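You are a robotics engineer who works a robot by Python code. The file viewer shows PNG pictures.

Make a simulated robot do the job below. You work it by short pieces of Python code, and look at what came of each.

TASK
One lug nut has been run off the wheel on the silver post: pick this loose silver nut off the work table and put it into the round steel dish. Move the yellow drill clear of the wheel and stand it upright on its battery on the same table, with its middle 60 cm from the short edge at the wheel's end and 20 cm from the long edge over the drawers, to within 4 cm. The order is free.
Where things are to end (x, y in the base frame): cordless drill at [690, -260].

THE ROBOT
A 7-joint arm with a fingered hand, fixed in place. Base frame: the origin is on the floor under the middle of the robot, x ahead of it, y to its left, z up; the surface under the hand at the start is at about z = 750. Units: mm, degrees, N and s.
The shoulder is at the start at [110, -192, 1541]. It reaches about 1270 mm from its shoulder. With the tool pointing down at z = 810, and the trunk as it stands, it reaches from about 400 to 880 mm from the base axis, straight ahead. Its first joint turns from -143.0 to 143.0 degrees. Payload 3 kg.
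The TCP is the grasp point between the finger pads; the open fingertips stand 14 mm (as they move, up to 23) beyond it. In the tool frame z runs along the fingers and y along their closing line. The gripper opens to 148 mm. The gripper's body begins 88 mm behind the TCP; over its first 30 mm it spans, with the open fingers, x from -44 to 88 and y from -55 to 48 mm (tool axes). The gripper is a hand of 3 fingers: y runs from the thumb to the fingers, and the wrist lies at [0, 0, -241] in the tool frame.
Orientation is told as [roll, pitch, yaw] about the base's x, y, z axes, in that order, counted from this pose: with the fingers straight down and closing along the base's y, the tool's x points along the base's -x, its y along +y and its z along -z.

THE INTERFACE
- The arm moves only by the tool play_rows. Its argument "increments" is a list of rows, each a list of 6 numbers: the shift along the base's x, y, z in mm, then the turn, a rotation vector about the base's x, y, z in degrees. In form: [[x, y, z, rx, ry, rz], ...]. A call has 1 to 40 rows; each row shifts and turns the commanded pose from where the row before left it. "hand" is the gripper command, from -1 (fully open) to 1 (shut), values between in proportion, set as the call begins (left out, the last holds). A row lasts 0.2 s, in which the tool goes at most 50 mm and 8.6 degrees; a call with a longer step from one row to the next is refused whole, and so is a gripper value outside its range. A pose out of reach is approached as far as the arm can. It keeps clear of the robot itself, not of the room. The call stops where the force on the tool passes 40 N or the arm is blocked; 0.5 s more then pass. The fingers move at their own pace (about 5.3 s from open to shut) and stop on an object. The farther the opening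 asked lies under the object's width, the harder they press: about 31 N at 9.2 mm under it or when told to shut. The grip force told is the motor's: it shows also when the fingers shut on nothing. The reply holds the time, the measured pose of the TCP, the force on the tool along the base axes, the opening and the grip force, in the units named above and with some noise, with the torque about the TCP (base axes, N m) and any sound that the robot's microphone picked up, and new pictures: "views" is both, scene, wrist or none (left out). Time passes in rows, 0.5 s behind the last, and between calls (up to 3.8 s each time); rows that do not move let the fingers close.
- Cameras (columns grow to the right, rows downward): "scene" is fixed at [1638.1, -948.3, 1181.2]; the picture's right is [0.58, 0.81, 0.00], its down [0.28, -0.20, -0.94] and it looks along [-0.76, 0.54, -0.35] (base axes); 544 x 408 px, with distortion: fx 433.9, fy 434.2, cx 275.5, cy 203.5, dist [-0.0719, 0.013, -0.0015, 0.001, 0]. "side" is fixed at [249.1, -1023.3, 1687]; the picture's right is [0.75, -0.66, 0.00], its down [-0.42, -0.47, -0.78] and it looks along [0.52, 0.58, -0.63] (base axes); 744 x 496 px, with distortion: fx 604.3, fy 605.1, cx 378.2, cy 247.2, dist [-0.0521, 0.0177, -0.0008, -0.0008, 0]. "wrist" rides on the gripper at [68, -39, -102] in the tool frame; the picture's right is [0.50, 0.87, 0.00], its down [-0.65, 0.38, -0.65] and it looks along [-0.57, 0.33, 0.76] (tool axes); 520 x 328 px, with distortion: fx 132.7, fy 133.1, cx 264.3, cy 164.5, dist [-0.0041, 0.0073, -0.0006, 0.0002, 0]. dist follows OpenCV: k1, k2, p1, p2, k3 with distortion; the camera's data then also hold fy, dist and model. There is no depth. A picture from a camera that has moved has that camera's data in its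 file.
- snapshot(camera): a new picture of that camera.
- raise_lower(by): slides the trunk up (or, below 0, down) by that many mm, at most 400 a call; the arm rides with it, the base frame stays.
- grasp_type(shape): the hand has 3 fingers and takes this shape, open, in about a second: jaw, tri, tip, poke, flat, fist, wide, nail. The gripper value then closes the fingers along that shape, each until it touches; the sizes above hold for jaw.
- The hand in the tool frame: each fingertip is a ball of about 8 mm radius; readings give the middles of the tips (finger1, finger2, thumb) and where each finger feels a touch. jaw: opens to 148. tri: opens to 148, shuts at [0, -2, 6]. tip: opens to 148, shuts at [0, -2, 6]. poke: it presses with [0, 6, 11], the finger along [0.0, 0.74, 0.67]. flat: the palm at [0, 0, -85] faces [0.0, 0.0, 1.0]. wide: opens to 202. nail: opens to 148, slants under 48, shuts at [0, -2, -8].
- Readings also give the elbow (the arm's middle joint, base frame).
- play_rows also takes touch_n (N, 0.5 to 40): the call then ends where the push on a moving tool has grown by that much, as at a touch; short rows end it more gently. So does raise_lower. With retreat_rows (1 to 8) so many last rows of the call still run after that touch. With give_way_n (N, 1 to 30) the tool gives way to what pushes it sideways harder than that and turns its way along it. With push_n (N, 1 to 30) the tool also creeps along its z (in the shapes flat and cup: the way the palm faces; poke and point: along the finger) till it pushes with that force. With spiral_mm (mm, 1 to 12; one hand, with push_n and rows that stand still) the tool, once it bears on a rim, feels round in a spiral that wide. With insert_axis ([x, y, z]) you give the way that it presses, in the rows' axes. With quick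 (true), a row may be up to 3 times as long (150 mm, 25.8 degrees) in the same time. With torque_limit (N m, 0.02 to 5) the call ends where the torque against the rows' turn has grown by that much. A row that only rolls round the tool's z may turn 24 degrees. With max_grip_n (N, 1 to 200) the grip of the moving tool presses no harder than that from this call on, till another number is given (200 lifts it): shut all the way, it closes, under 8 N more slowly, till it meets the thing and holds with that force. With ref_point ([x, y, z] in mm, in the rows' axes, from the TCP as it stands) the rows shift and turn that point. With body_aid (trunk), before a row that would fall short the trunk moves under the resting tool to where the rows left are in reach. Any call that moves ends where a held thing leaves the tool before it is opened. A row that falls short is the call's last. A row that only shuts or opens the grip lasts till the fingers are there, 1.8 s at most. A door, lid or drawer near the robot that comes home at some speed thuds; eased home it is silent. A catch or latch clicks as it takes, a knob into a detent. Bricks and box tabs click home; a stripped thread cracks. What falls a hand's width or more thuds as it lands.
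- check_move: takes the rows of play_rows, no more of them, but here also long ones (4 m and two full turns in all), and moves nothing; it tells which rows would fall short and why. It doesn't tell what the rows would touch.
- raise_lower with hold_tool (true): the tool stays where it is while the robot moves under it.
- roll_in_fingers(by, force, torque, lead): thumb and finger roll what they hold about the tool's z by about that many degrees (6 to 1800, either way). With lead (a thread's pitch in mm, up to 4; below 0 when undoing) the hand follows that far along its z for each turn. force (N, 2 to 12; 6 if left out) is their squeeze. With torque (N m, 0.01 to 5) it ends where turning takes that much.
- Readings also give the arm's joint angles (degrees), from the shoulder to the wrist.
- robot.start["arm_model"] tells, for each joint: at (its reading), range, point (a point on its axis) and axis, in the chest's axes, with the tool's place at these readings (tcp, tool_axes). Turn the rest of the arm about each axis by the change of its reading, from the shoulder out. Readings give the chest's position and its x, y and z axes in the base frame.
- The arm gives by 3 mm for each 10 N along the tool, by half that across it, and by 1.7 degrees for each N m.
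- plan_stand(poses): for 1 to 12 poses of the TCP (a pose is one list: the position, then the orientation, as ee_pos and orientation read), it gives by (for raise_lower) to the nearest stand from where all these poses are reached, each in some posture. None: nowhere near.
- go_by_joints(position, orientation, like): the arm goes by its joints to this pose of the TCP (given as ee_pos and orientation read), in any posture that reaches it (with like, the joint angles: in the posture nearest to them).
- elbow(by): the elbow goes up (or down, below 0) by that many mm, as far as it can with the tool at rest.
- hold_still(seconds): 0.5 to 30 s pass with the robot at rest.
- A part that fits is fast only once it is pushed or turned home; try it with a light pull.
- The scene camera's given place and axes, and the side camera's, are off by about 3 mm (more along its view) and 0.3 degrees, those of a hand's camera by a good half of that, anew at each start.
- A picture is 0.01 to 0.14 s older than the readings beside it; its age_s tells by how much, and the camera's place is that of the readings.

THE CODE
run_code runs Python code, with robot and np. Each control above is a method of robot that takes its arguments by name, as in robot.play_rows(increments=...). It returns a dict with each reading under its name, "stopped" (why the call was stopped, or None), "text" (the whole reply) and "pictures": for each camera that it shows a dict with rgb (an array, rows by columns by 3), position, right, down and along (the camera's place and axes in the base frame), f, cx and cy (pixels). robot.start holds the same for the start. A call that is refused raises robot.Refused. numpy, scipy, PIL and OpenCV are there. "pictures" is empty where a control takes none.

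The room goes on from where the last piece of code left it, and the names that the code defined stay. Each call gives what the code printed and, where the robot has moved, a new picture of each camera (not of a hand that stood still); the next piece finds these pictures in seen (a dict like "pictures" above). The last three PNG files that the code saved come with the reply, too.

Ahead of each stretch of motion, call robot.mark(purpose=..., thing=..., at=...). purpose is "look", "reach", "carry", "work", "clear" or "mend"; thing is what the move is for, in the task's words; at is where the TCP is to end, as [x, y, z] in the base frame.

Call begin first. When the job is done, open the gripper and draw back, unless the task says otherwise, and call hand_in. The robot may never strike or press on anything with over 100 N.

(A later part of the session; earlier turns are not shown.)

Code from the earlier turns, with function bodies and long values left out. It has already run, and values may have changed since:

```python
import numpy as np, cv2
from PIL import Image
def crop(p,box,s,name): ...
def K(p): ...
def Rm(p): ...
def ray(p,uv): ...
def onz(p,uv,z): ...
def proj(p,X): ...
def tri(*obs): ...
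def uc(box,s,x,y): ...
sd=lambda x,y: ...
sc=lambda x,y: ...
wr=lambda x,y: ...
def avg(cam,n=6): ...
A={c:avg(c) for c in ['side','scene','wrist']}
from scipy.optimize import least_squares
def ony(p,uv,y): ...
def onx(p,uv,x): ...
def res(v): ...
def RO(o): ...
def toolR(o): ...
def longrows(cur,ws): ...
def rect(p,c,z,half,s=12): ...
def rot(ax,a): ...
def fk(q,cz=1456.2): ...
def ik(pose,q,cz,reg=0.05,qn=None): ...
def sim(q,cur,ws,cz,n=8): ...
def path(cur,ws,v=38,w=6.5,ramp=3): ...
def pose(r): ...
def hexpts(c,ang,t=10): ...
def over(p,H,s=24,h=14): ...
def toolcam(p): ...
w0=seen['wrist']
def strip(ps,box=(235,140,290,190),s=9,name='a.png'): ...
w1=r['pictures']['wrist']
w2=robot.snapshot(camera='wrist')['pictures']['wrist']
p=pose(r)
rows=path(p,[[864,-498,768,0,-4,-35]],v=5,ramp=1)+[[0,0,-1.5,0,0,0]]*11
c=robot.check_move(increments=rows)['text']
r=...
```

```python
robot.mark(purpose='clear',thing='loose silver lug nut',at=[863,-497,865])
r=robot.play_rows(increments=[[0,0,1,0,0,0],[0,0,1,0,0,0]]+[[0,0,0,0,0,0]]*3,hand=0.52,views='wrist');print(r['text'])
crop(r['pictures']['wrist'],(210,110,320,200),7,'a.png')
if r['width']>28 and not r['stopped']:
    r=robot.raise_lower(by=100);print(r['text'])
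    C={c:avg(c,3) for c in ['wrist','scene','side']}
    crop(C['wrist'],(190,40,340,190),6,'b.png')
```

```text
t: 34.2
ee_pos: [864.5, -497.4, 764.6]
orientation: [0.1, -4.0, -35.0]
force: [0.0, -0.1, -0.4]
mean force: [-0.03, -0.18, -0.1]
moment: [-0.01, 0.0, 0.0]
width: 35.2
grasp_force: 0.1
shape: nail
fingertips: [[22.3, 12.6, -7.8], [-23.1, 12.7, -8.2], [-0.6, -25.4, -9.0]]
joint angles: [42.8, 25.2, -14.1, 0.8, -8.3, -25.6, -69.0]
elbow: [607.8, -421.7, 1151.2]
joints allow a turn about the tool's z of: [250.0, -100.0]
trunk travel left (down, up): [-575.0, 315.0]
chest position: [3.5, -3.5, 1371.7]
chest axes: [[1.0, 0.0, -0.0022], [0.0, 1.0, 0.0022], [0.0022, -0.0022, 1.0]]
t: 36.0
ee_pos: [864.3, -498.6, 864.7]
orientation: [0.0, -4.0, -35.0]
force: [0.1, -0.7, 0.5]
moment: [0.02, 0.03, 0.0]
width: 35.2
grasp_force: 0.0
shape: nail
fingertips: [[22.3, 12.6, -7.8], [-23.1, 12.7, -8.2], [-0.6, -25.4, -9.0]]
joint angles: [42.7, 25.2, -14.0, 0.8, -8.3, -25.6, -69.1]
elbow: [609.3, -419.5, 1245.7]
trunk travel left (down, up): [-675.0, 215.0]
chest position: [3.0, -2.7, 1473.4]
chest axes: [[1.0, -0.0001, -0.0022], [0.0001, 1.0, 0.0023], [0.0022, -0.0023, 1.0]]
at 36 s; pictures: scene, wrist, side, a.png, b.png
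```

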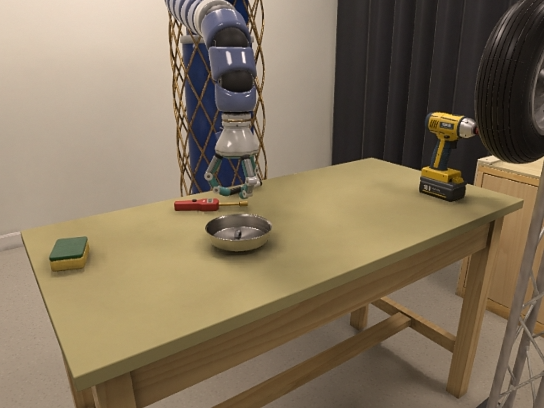

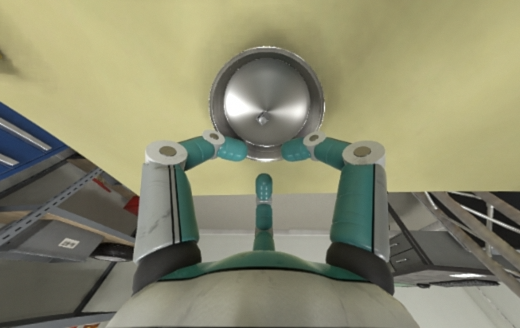

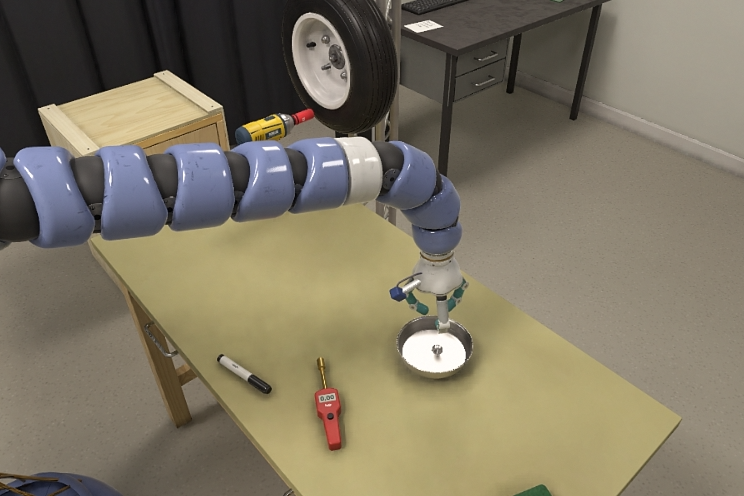

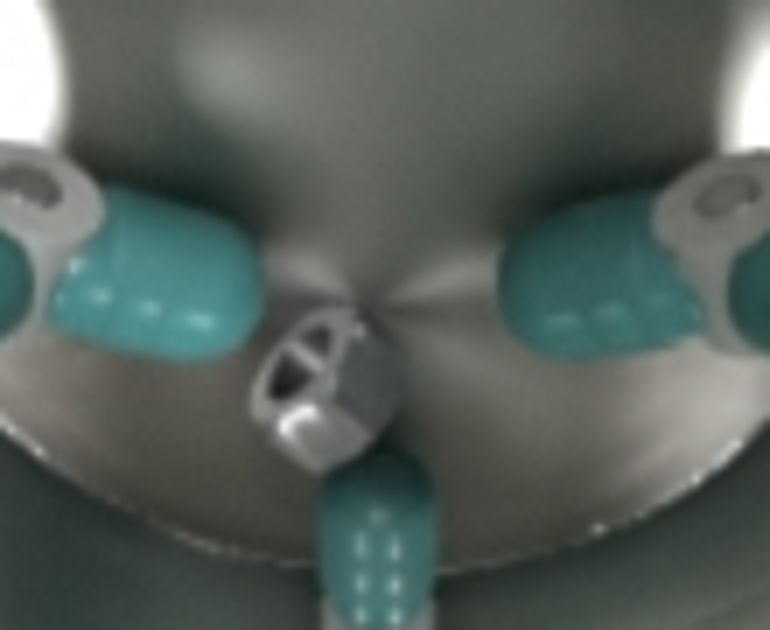

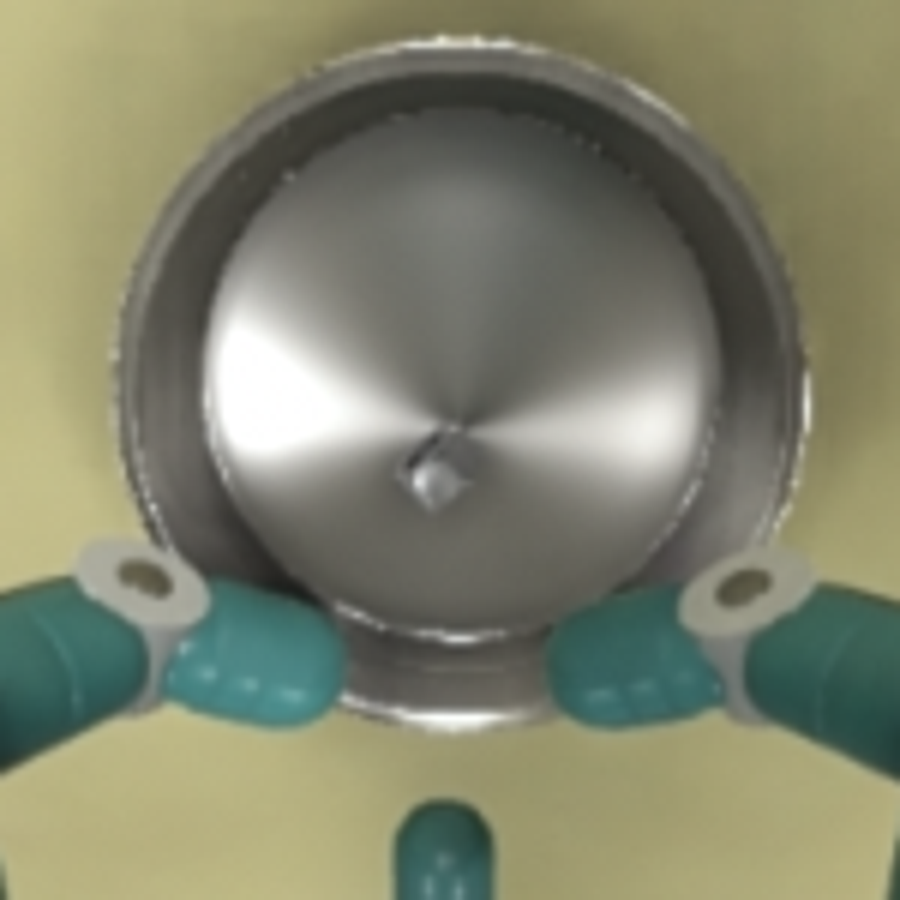

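```python
s9=lambda x,y:(A['side'],uc((225,100),9,x,y)); c9=lambda x,y:(A['scene'],uc((405,100),9,x,y))
sil=[s9(262,560),s9(260,700),s9(428,520),s9(428,660),c9(255,450),c9(232,570),c9(410,460),c9(382,580),wr(335,595),wr(372,540),wr(420,625),wr(452,570)]
def hres(v,sil):
    c=np.array([v[0],v[1],880]);a=np.array([np.sin(v[2]),0,np.cos(v[2])]);e1=np.array([a[2],0,-a[0]]);r_=[]
    for p,u in sil:
        o,d=ray(p,u);n=np.cross(a,d);n/=np.linalg.norm(n);r_.append(abs((o-c)@n)-np.hypot(v[3]*(n@e1),v[4]*n[1]))
    return r_
s=least_squares(hres,[912,172,.2,25,18],args=(sil,));print(s.x,np.degrees(s.x[2]),np.round(s.fun,1))
Wt=toolcam(A['wrist'])
for u in [(154.3,149.8),(162.8,114.3),(167,151.5),(213.5,136),(183.5,153),(229,143.5)]: print(onx(Wt,u,9).round(1))
p=pose(r)
w1=[[800,-250,935,0,-35,-20],[785,60,920,0,-72,-4],[820,181,893,0,-82,0]]
w2=[[912,181,880,0,-82,0],[890,178,915,0,-82,0],[790,0,925,0,-82,-30],[680,-230,915,0,-82,-62],[680,-230,880,0,-82,-62],[625,-125,897,0,-82,-62]]
sim(np.array(r['joint angles']),p,w1+w2,1473.4)
rows=path(p,w1,v=40)
print(len(rows),robot.check_move(increments=rows+longrows(w1[-1],w2))['text'])
```

```text
[9.13955509e+02 1.68647123e+02 1.20798126e-01 2.57050208e+01
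 1.74185672e+01] 6.9212227884747 [-0.9  0.8  0.2 -0.2  0.9 -0.7 -0.3  0.4 -0.4  0.4  0.   0. ]
[  9.  -67.5 -47.9]
[  9.  -79.7 -17.2]
[  9.  -62.8 -46. ]
[  9.  -47.6 -15.8]
[  9.  -56.3 -42.8]
[  9.  -35.7 -16.4]
[800, -250, 935, 0, -35, -20] [ 34.  37. -36. -17. -25.  -8.  -6.] 87.0 minz 1040.0 elbow [ 598. -150. 1349.]
[785, 60, 920, 0, -72, -4] [   9.   28.  -36.  -17. -102.  -26.   67.] 102.6 minz 936.0 elbow [ 467.   60. 1203.]
[820, 181, 893, 0, -82, 0] [   3.   25.  -30.  -15. -122.  -27.   64.] 43.4 minz 918.0 elbow [ 470.   74. 1164.]
[912, 181, 880, 0, -82, 0] [  -4.   22.  -19.   -9. -134.  -22.   54.] 0.0 minz 905.0 elbow [ 508.   54. 1116.]
[890, 178, 915, 0, -82, 0] [   6.   24.  -27.  -12. -129.  -24.   55.] 0.0 minz 940.0 elbow [ 505.   46. 1159.]
[790, 0, 925, 0, -82, -30] [  9.  27. -36. -16. -87. -30.  66.] 0.0 minz 950.0 elbow [ 468.   65. 1205.]
[680, -230, 915, 0, -82, -62] [ 18.  27. -36. -17. -64. -33.  76.] 11.1 minz 931.0 elbow [5.000e+02 1.000e+00 1.199e+03]
[680, -230, 880, 0, -82, -62] [ 19.  26. -35. -17. -70. -33.  77.] 9.4 minz 905.0 elbow [ 499.  -10. 1177.]
[625, -125, 897, 0, -82, -62] [  1.  27. -33. -17. -54. -33.  79.] 0.0 minz 922.0 elbow [ 450.   95. 1195.]
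21 every row is in reach
fingertips at the last pose, as now bent (base frame): [[631.0, -108.0, 877.0], [634.0, -113.0, 921.0], [598.0, -128.0, 899.0]]
at 36 s; pictures: scene, wrist, side
```

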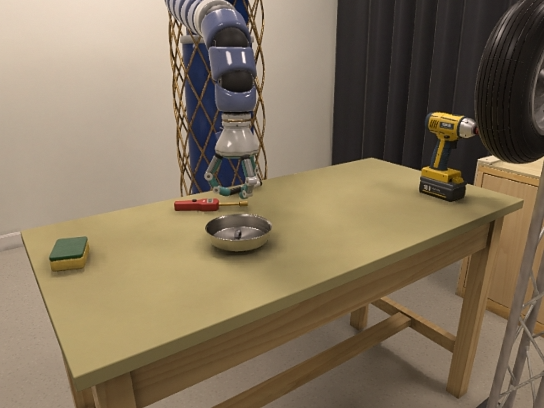

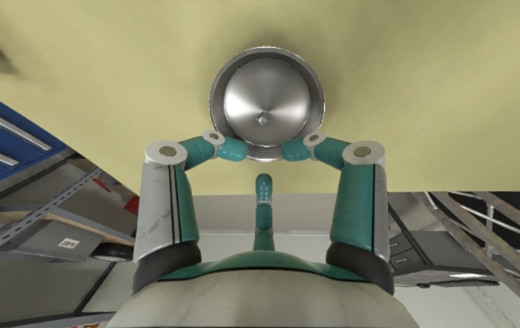

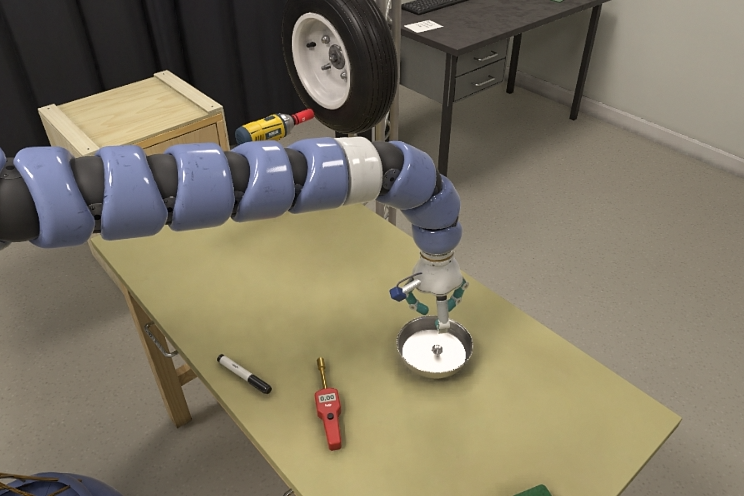

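```python
cands={'a':w1,
'b':[[830,-380,900,0,-30,-28],[790,0,920,0,-70,-6],w1[-1]],
'c':[[790,-250,900,0,-35,-20],[785,60,900,0,-72,-4],w1[-1]],
'd':[[800,-250,935,0,-45,-20],[785,60,920,0,-76,-4],w1[-1]],
'e':[[790,-400,890,0,-20,-30],[770,0,910,0,-68,-6],w1[-1]],
'f':[[820,-250,935,0,-28,-20],[790,60,920,0,-72,-4],w1[-1]]}
for k,w in cands.items():
    rows=path(p,w,v=40)
    print(k,len(rows),robot.check_move(increments=rows+longrows(w[-1],w2))['text'].split('\n')[0])
qa=np.array(r['joint angles']);qb,e=ik(np.array(w1[-1],float),np.array([-35,7,-8,19,-71,-15,-25.]),1473.4);print(qb,e)
for t in np.linspace(0,1,11): print(fk(qa*(1-t)+qb*t,1473.4)[0].round())
```

```text
a 21 every row is in reach
b 21 every row is in reach
c 21 every row is in reach
d 21 every row is in reach
e 21 every row is in reach
f 21 every row is in reach
[-42.82076437   7.32413634  -0.6848967   15.77055062 -84.81993815
 -14.41741228  -1.31049037] 0.073766816587369
[ 862. -496.  869.]
[ 900. -440.  846.]
[ 928. -382.  826.]
[ 948. -321.  813.]
[ 960. -258.  805.]
[ 962. -192.  804.]
[ 956. -123.  811.]
[941. -51. 824.]
[914.  24. 843.]
[875. 102. 867.]
[820. 181. 893.]
at 36 s; pictures: scene, wrist, side
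```

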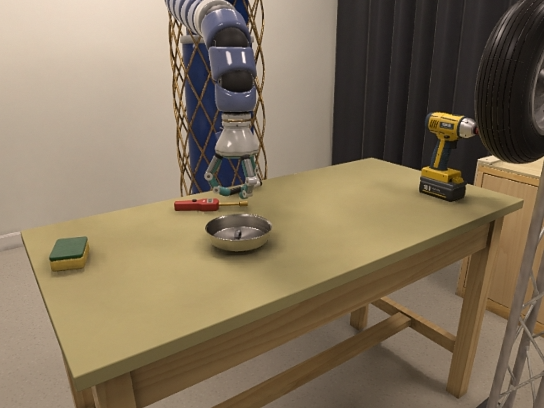

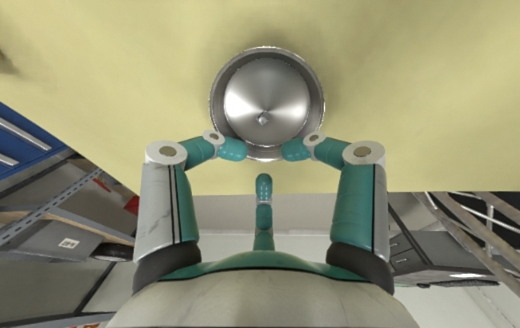

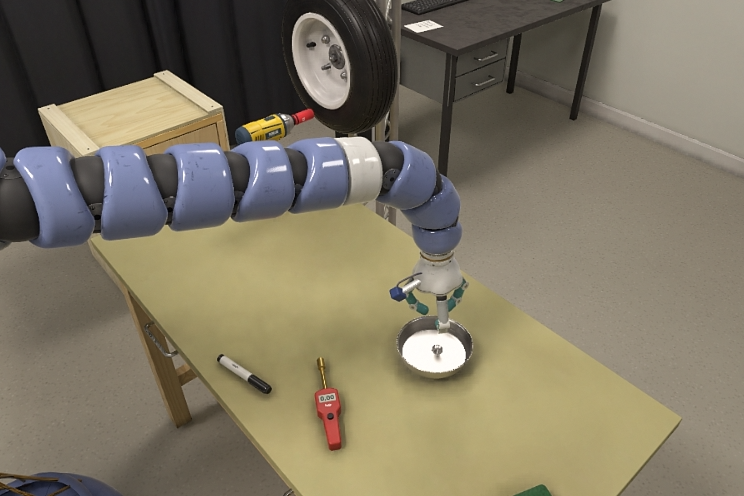

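```python
robot.mark(purpose='reach',thing='yellow drill',at=[914,179,880])
r=robot.grasp_type(shape='jaw')
rows=path(pose(r),[[795,-250,915,0,-35,-20],[785,60,905,0,-72,-4],[822,179,892,0,-82,0]],v=38)
c=robot.check_move(increments=rows)['text'];print(len(rows),c)
if c.startswith('every'):
    r=robot.play_rows(increments=rows,hand=0.0,max_grip_n=200);print(r['text'])
    D={c:avg(c,4) for c in ['wrist','scene','side']}
    crop(D['wrist'],(110,30,410,300),4,'a.png')
    crop(D['scene'],(360,95,490,210),8,'b.png')
    crop(D['side'],(170,100,320,230),7,'c.png')
```

```text
22 every row is in reach
fingertips at the last pose, as now bent (base frame): [[818.0, 220.0, 822.0], [837.0, 220.0, 961.0], [828.0, 99.0, 891.0]]
t: 43.4
ee_pos: [823.5, 180.0, 892.9]
orientation: [0.8, -81.8, -0.9]
force: [0.3, 0.6, -0.5]
moment: [0.02, 0.0, 0.02]
width: 73.9
grasp_force: 0.1
shape: jaw
fingertips: [[37.8, 23.3, 6.6], [-38.8, 23.3, 6.2], [0.1, -45.1, 6.0]]
joint angles: [-30.5, 7.3, -8.2, 15.3, -99.8, -12.7, -0.6]
elbow: [321.2, 36.1, 961.6]
joints allow a turn about the tool's z of: [170.0, -190.0]
trunk travel left (down, up): [-675.0, 215.0]
chest position: [0.9, -1.4, 1471.0]
chest axes: [[1.0, 0.0, -0.0012], [0.0, 1.0, 0.0003], [0.0012, -0.0003, 1.0]]
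at 43 s; pictures: scene, wrist, side, a.png, b.png, c.png
```

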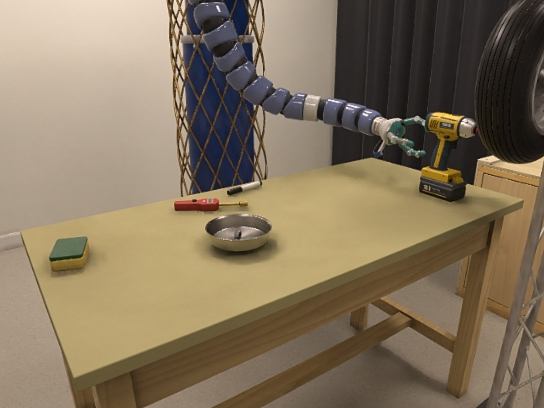

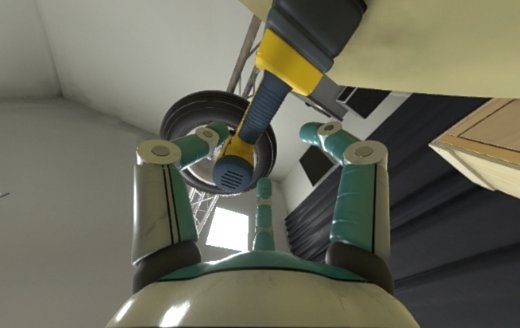

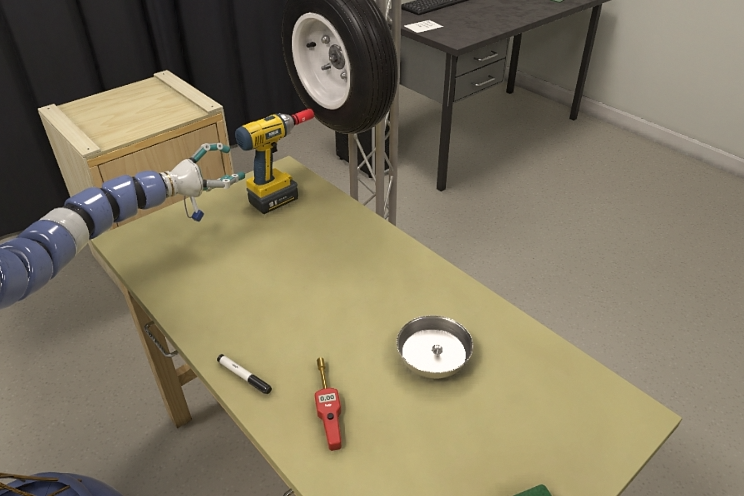

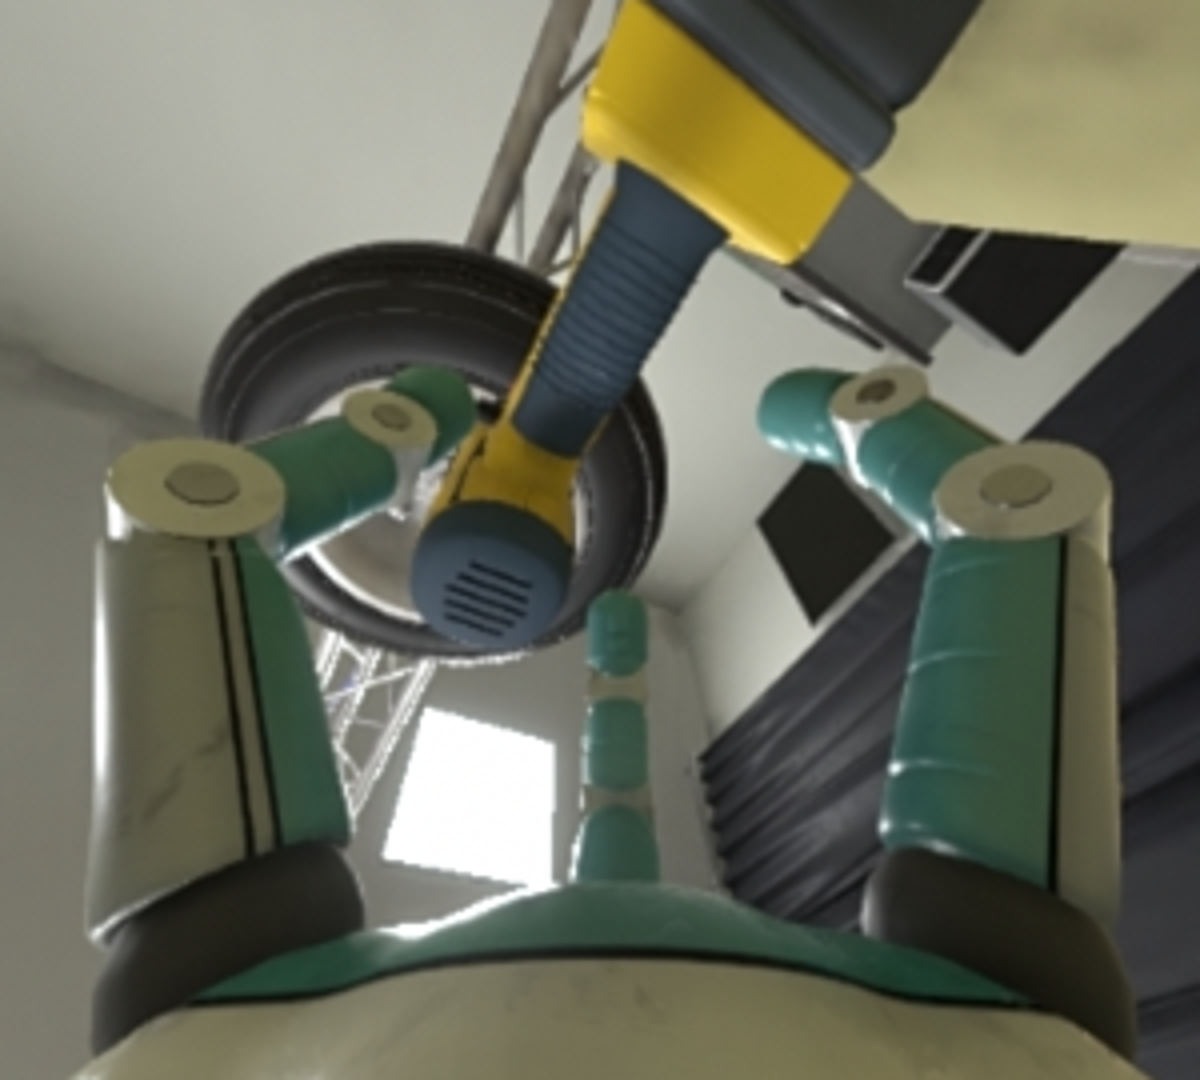

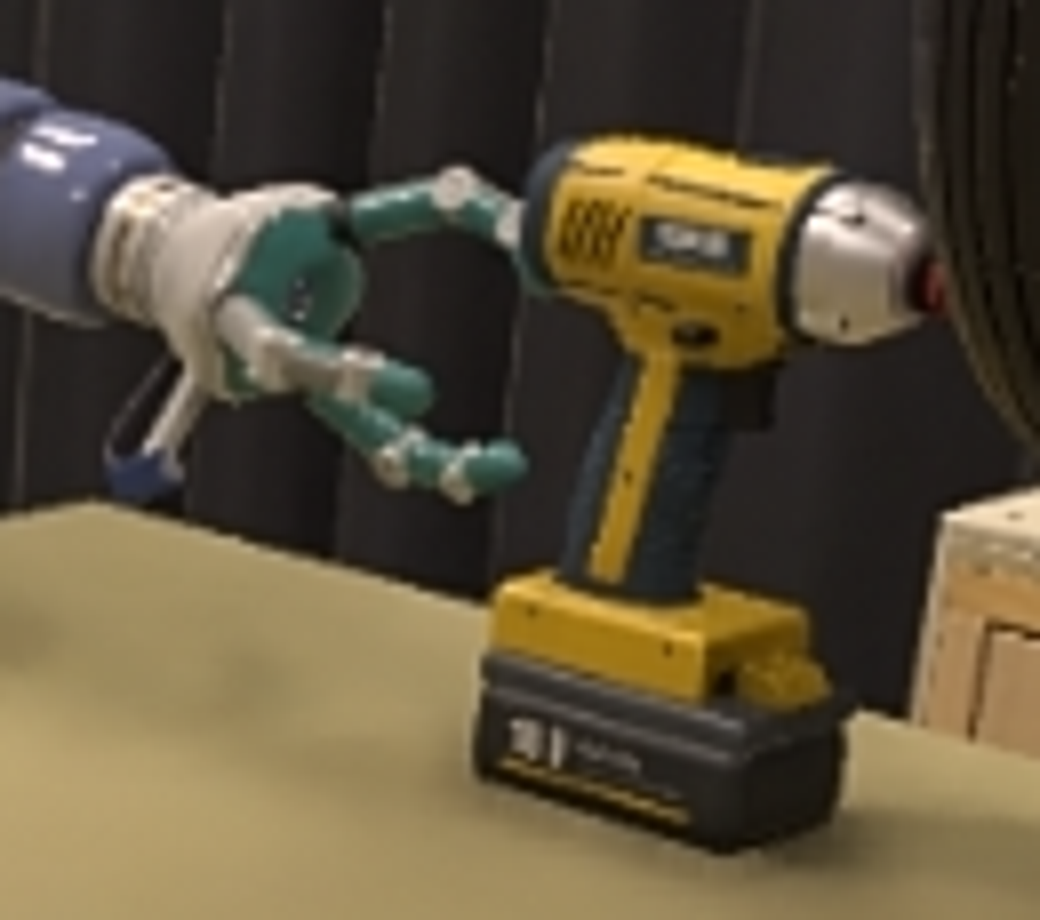

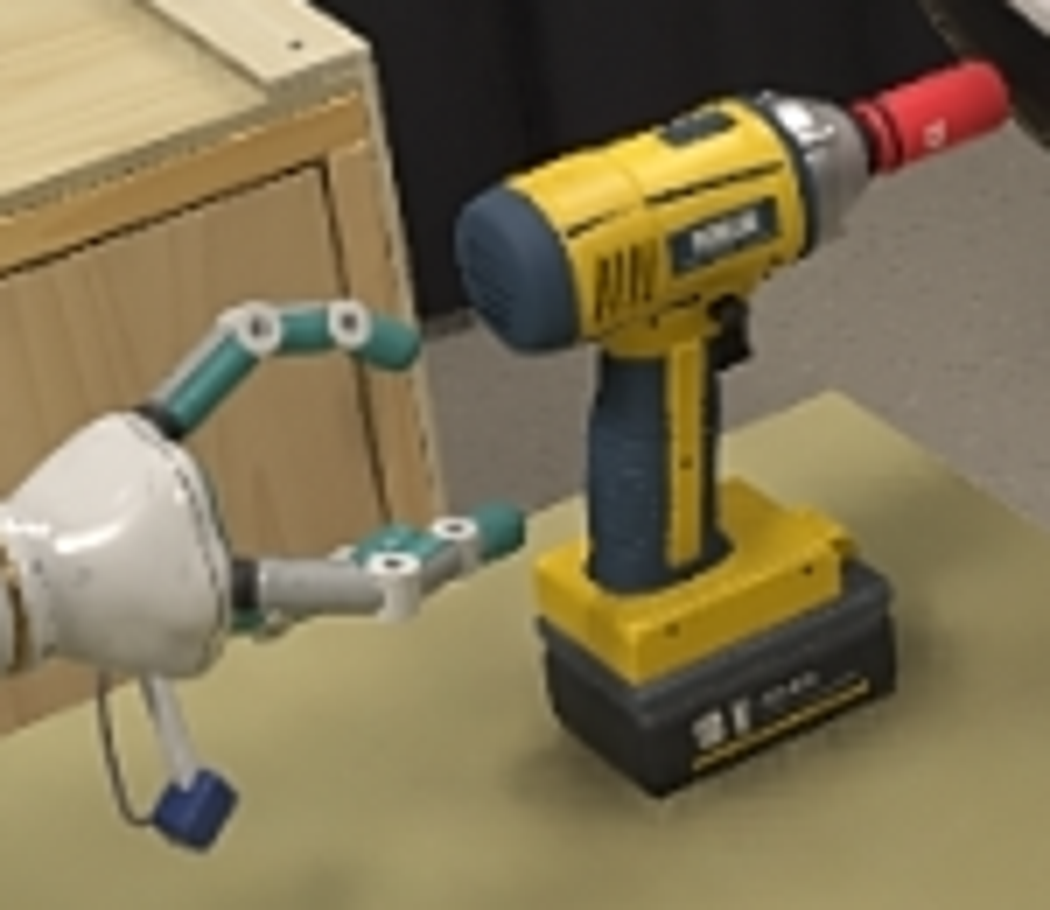

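```python
w4=lambda x,y:(D['wrist'],uc((110,30),4,x,y))
sil2=sil+[w4(590,235),w4(545,320),w4(510,392),w4(700,280),w4(660,337),w4(615,405)]*3
s=least_squares(hres,[912,172,.2,25,18],args=(sil2,));print(s.x,np.degrees(s.x[2]),np.round(s.fun[:18],1))
print('rear cap centre',tri(w4(486,598),wr(312,662),s9(128,345)))
print('base top rear left',tri(w4(792,264),wr(518,505),s9(192,722)))
print('base top rear right',tri(w4(592,135),wr(372,450),s9(322,810),c9(152,622)))
for q in [(792,264),(700,210),(600,135),(852,178)]: print(onx(*w4(*q),876).round(1))
print('neck',onx(*w4(540,447),896).round(1))
print('neck sides',onx(*w4(478,430),925).round(1),onx(*w4(580,465),915).round(1))
print('head sides',onx(*w4(412,570),878).round(1),onx(*w4(570,590),870).round(1),'bottom',onx(*w4(510,502),882).round(1))
Wt=toolcam(D['wrist'])
for q in [(202,483),(388,415)]: print(onx(Wt,w4(*q)[1],9).round(1))
T=np.array(r['ee_pos'])+np.array(r['fingertips'])@toolR(r['orientation']).T
print(T.round(1));print((proj(D['scene'],T)-(360,95)+.5)*8);print((proj(D['side'],T)-(170,100)+.5)*7);print((proj(D['wrist'],T)-(110,30)+.5)*4)
```

```text
[9.14035560e+02 1.69306989e+02 1.43867488e-01 2.53175719e+01
 1.85594666e+01] 8.242999867986718 [-0.9 -0.2  0.2  0.7  1.4 -1.1 -0.9  0.7 -0.8 -0.2 -1.7 -1.5 -1.1  0.4
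  0.8  1.6  0.3 -0.6]
rear cap centre (array([860.2, 172.8, 966.9]), [3.7, 4.7, 5.2])
base top rear left (array([869.2, 202.3, 826.7]), [1.6, 9.8, 9.0])
base top rear right (array([873.6, 139.1, 826.8]), [2.7, 8.2, 7.8, 2.4])
[876.  203.1 826.4]
[876.  172.8 828.7]
[876.  142.1 828. ]
[876.  204.  802.9]
neck [896.  166.8 918.5]
neck sides [925.  144.9 935.8] [915.  187.6 926.1]
head sides [878.  142.8 978.9] [870.  197.8 955.2] bottom [882.  164.3 937. ]
[  9.  -65.5 -46.9]
[  9.  -52.3 -16.4]
[[824.7 203.4 854.6]
 [835.2 203.2 930.5]
 [829.3 134.9 891.9]]
[[502.93372021 465.92423412]
 [547.37288761 279.40171798]
 [412.59096887 397.11130827]]
[[401.43913288 559.60754323]
 [394.40136306 367.33068866]
 [497.55881814 543.72567652]]
[[790.93764508 414.80207985]
 [621.59807389 611.78751864]
 [445.28435521 409.91630952]]
at 43 s; pictures: none, as the robot has not moved
```

```python
robot.mark(purpose='reach',thing='yellow drill',at=[910,182,885])
p=[822.8,179.7,892.5,0,-82,0]
rows=path(p,[[862,183,887,0,-82,0],[910,182.5,885,0,-82,0]],v=5,ramp=1)
r=robot.play_rows(increments=rows,hand=0.07,touch_n=3);print(r['text'])
def look(n=3):
    D={c:avg(c,n) for c in ['wrist','scene','side']}
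    crop(D['wrist'],(110,0,410,300),3,'a.png')
    crop(D['scene'],(360,95,490,210),7,'b.png')
    crop(D['side'],(170,100,320,230),6,'c.png');return D
E=look()
```

```text
t: 48.3
ee_pos: [909.4, 183.9, 884.7]
orientation: [1.0, -81.7, -1.0]
force: [-0.4, -0.1, -0.1]
moment: [0.01, 0.04, 0.01]
width: 69.3
grasp_force: 0.1
shape: jaw
fingertips: [[37.3, 21.4, 6.4], [-35.9, 20.7, 6.0], [0.0, -42.8, 5.5]]
joint angles: [-34.4, 12.1, -2.2, 9.5, -100.9, -12.7, 15.5]
elbow: [412.2, 47.4, 993.6]
joints allow a turn about the tool's z of: [150.0, -240.0]
trunk travel left (down, up): [-675.0, 215.0]
chest position: [2.1, -0.9, 1472.1]
chest axes: [[1.0, 0.0, -0.0015], [0.0, 1.0, 0.0003], [0.0015, -0.0003, 1.0]]
at 48 s; pictures: scene, wrist, side, a.png, b.png, c.png
```

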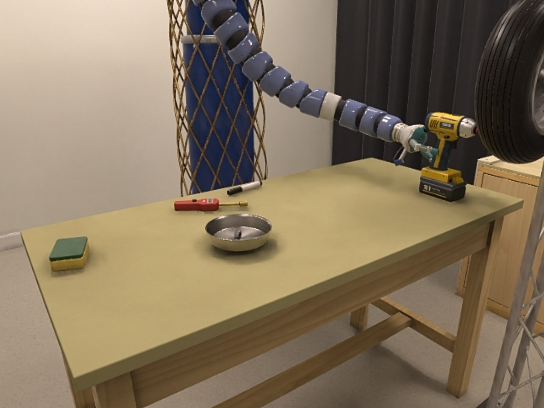

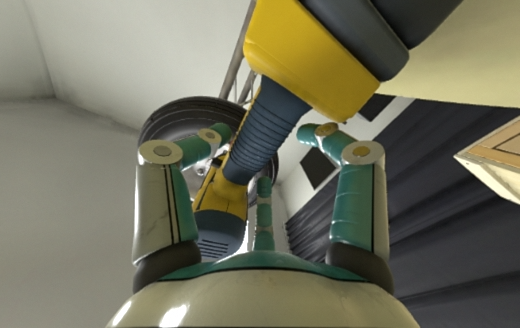

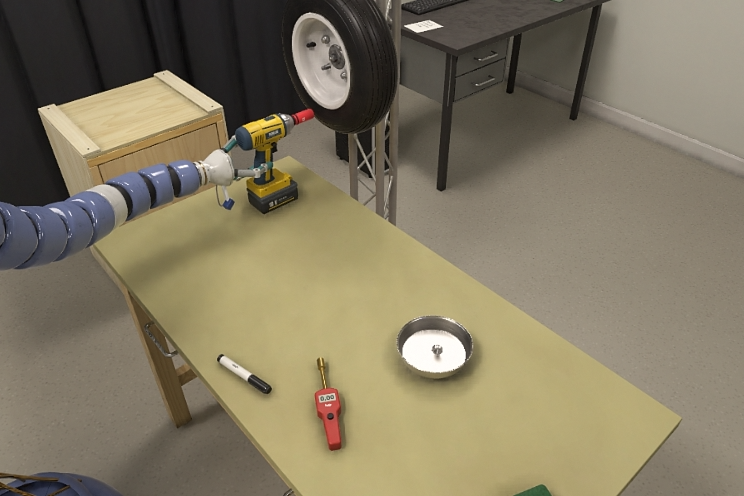

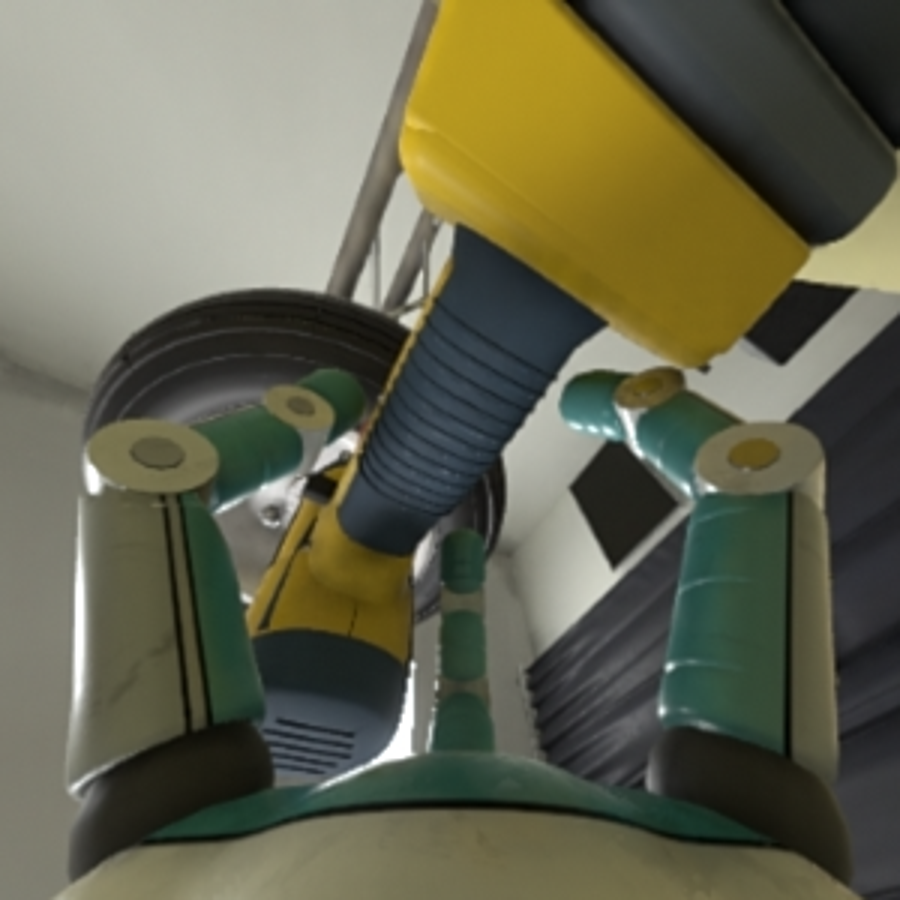

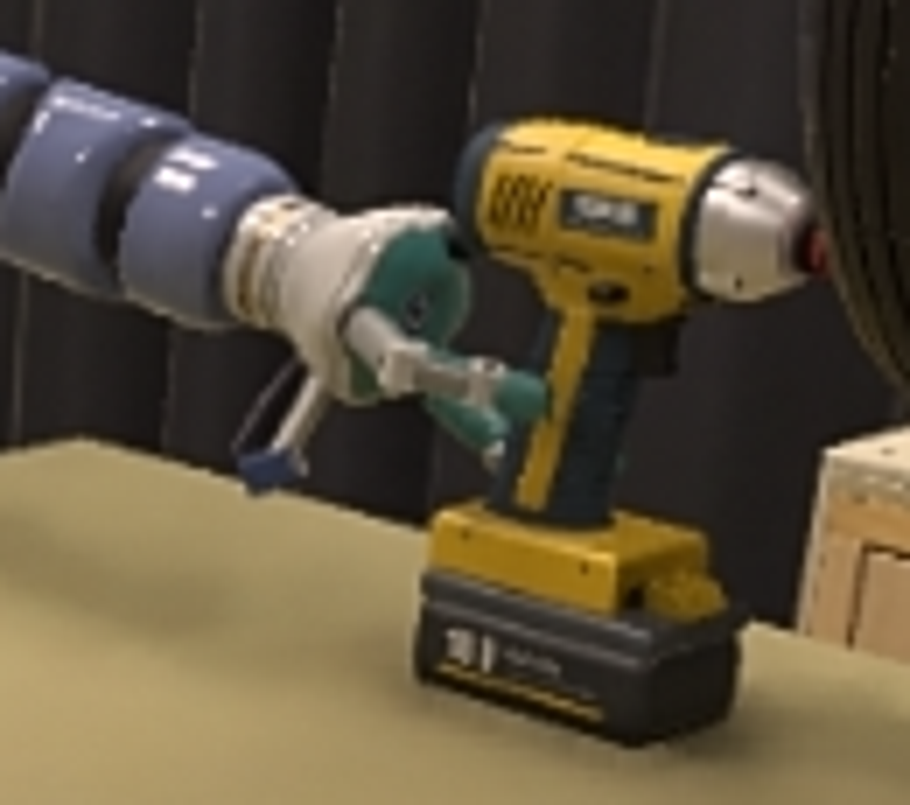

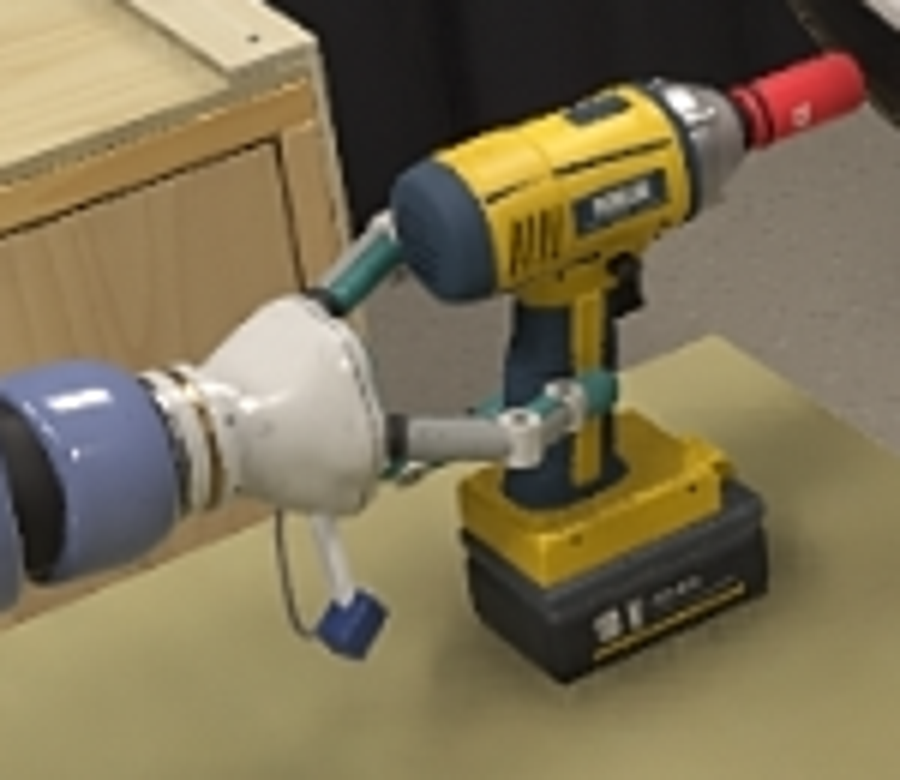

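```python
robot.mark(purpose='reach',thing='yellow drill',at=[913,180,882])
r=robot.play_rows(increments=[[2,-1.8,-1.2,0,0,0],[1.8,-1.8,-1.2,0,0,0]],touch_n=4);print(r['ee_pos'],r['stopped'])
r=robot.play_rows(increments=[[0,0,0,0,0,0]]*5,hand=1);print(r['text'])
E=look()
```

```text
[912.5, 178.9, 881.7] None
t: 54.2
ee_pos: [913.2, 180.9, 882.0]
orientation: [-0.4, -81.8, 0.4]
force: [0.3, 1.8, 0.3]
mean force: [-0.36, 1.86, 0.03]
moment: [-0.11, 0.04, 0.07]
width: 34.9
grasp_force: 31.5
shape: jaw
fingertips: [[1.4, 9.8, 5.8], [-10.0, 9.9, 1.3], [-0.1, -35.6, 6.2]]
touch: [[1.3, 6.1, 4.4], [-9.0, 5.1, 4.4], [0.9, -31.6, 5.7]]
joint angles: [-34.6, 12.2, -1.8, 9.2, -101.1, -12.6, 16.3]
elbow: [414.6, 45.1, 991.4]
joints allow a turn about the tool's z of: [150.0, -240.0]
trunk travel left (down, up): [-675.0, 215.0]
chest position: [2.6, -0.5, 1472.0]
chest axes: [[1.0, 0.0001, -0.0019], [-0.0001, 1.0, 0.0], [0.0019, 0.0, 1.0]]
at 54 s; pictures: scene, wrist, side, a.png, b.png, c.png
```

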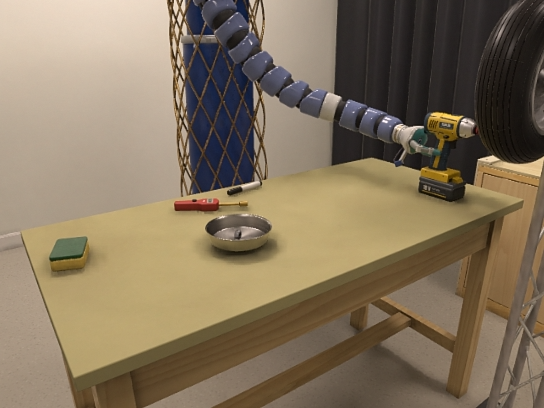

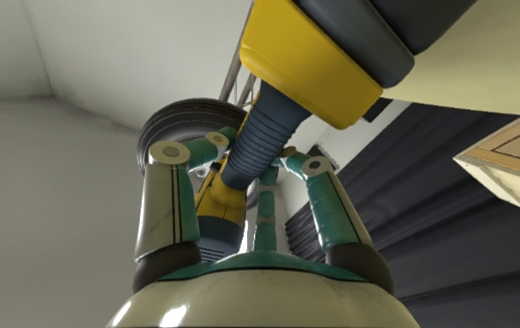

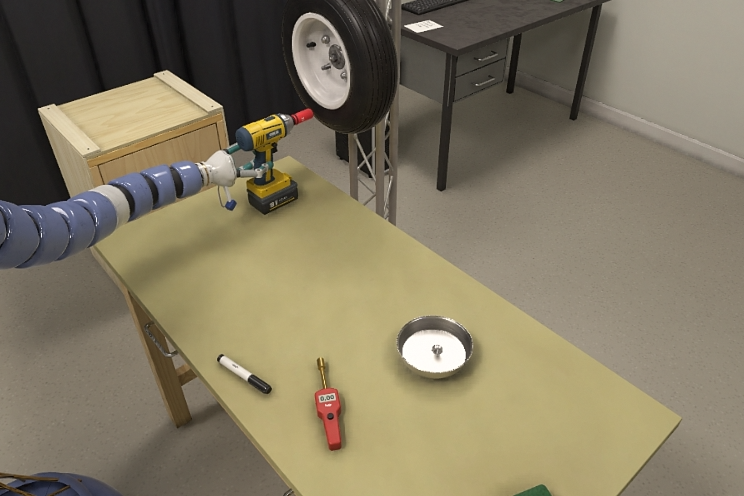

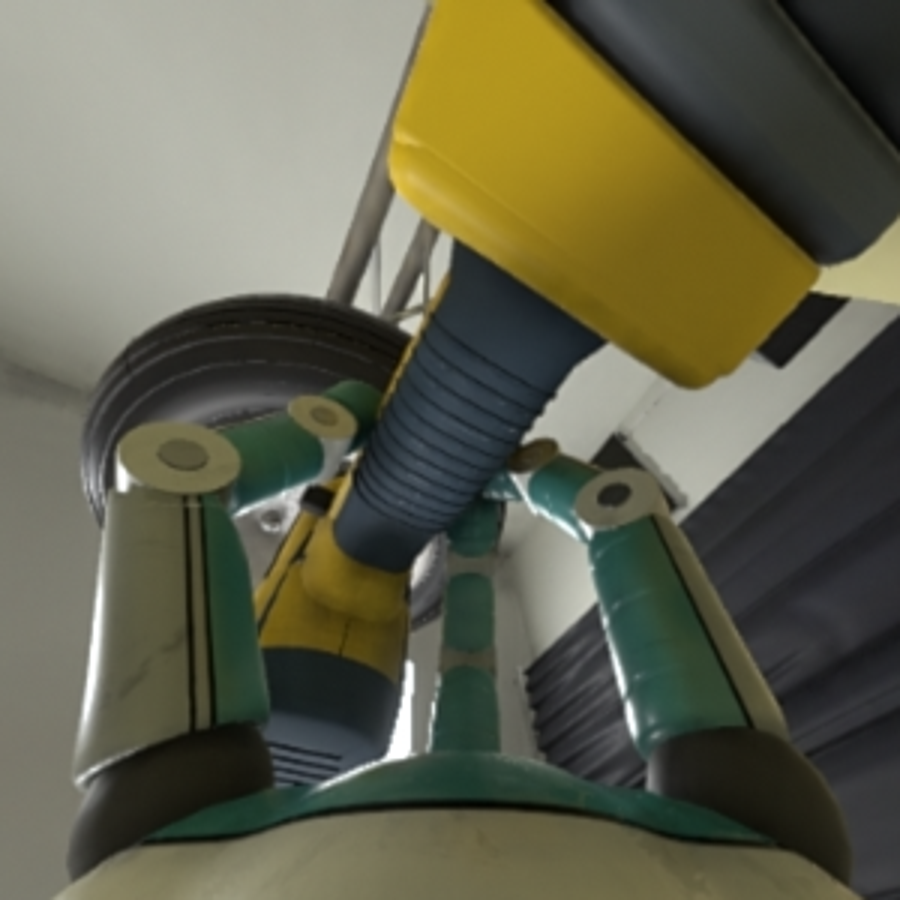

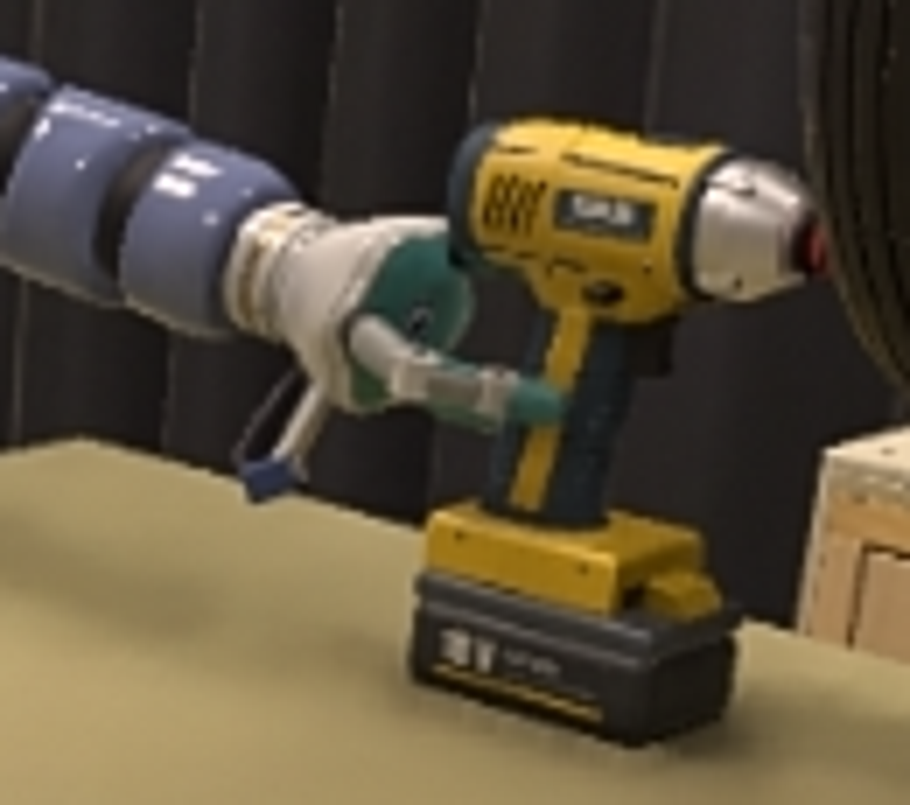

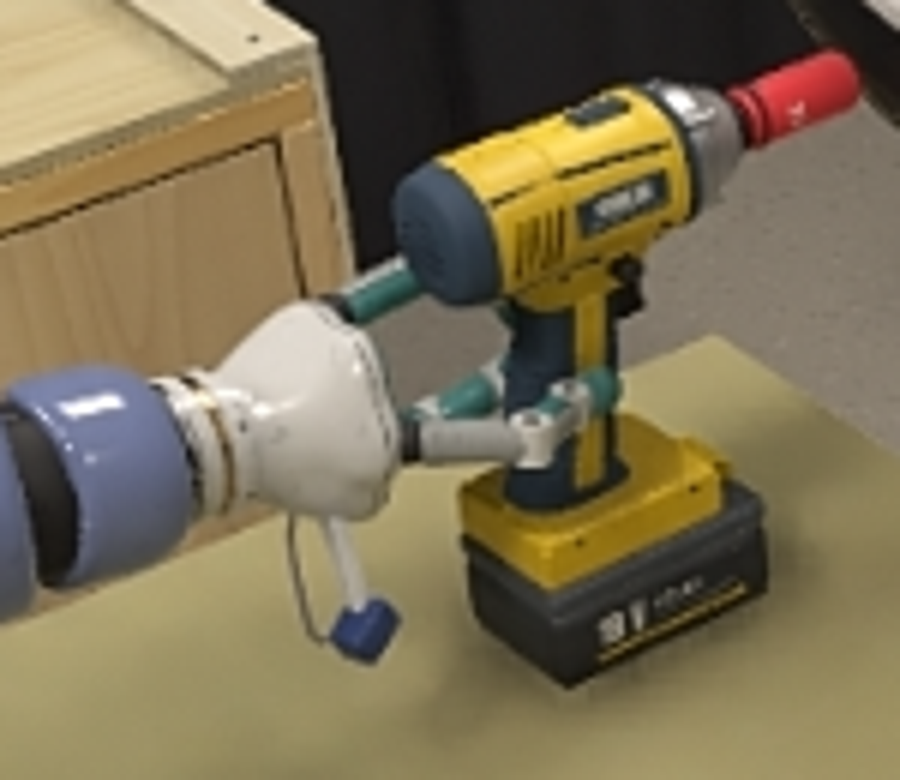

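```python
robot.mark(purpose='carry',thing='yellow drill',at=[683,-230,882])
E0=E;g0=pose(r)
r=robot.play_rows(increments=[[0,0,2,0,0,0],[-2,0,2,0,0,0],[-4,0,2,0,0,0],[-4,0,2,0,0,0],[-4,0,1.5,0,0,0]]);print(r['text'])
E=look()
```

```text
t: 55.8
ee_pos: [899.3, 179.0, 891.9]
orientation: [3.4, -81.3, -3.4]
force: [-0.3, 1.0, -15.3]
moment: [0.22, 0.27, 0.01]
width: 35.8
grasp_force: 30.8
shape: jaw
fingertips: [[2.9, 6.6, 5.4], [-10.8, 7.0, 2.8], [-0.4, -38.5, 5.6]]
touch: [[1.7, 2.5, 4.6], [-10.1, 2.4, 5.5], [0.1, -33.0, 6.4]]
joint angles: [-31.6, 10.9, -4.1, 11.4, -97.9, -12.3, 8.0]
elbow: [395.6, 38.6, 989.3]
joints allow a turn about the tool's z of: [160.0, -250.0]
trunk travel left (down, up): [-675.0, 215.0]
chest position: [3.8, -1.0, 1471.7]
chest axes: [[1.0, 0.0, -0.0028], [0.0, 1.0, 0.0001], [0.0028, -0.0001, 1.0]]
at 56 s; pictures: scene, wrist, side, a.png, b.png, c.png
```

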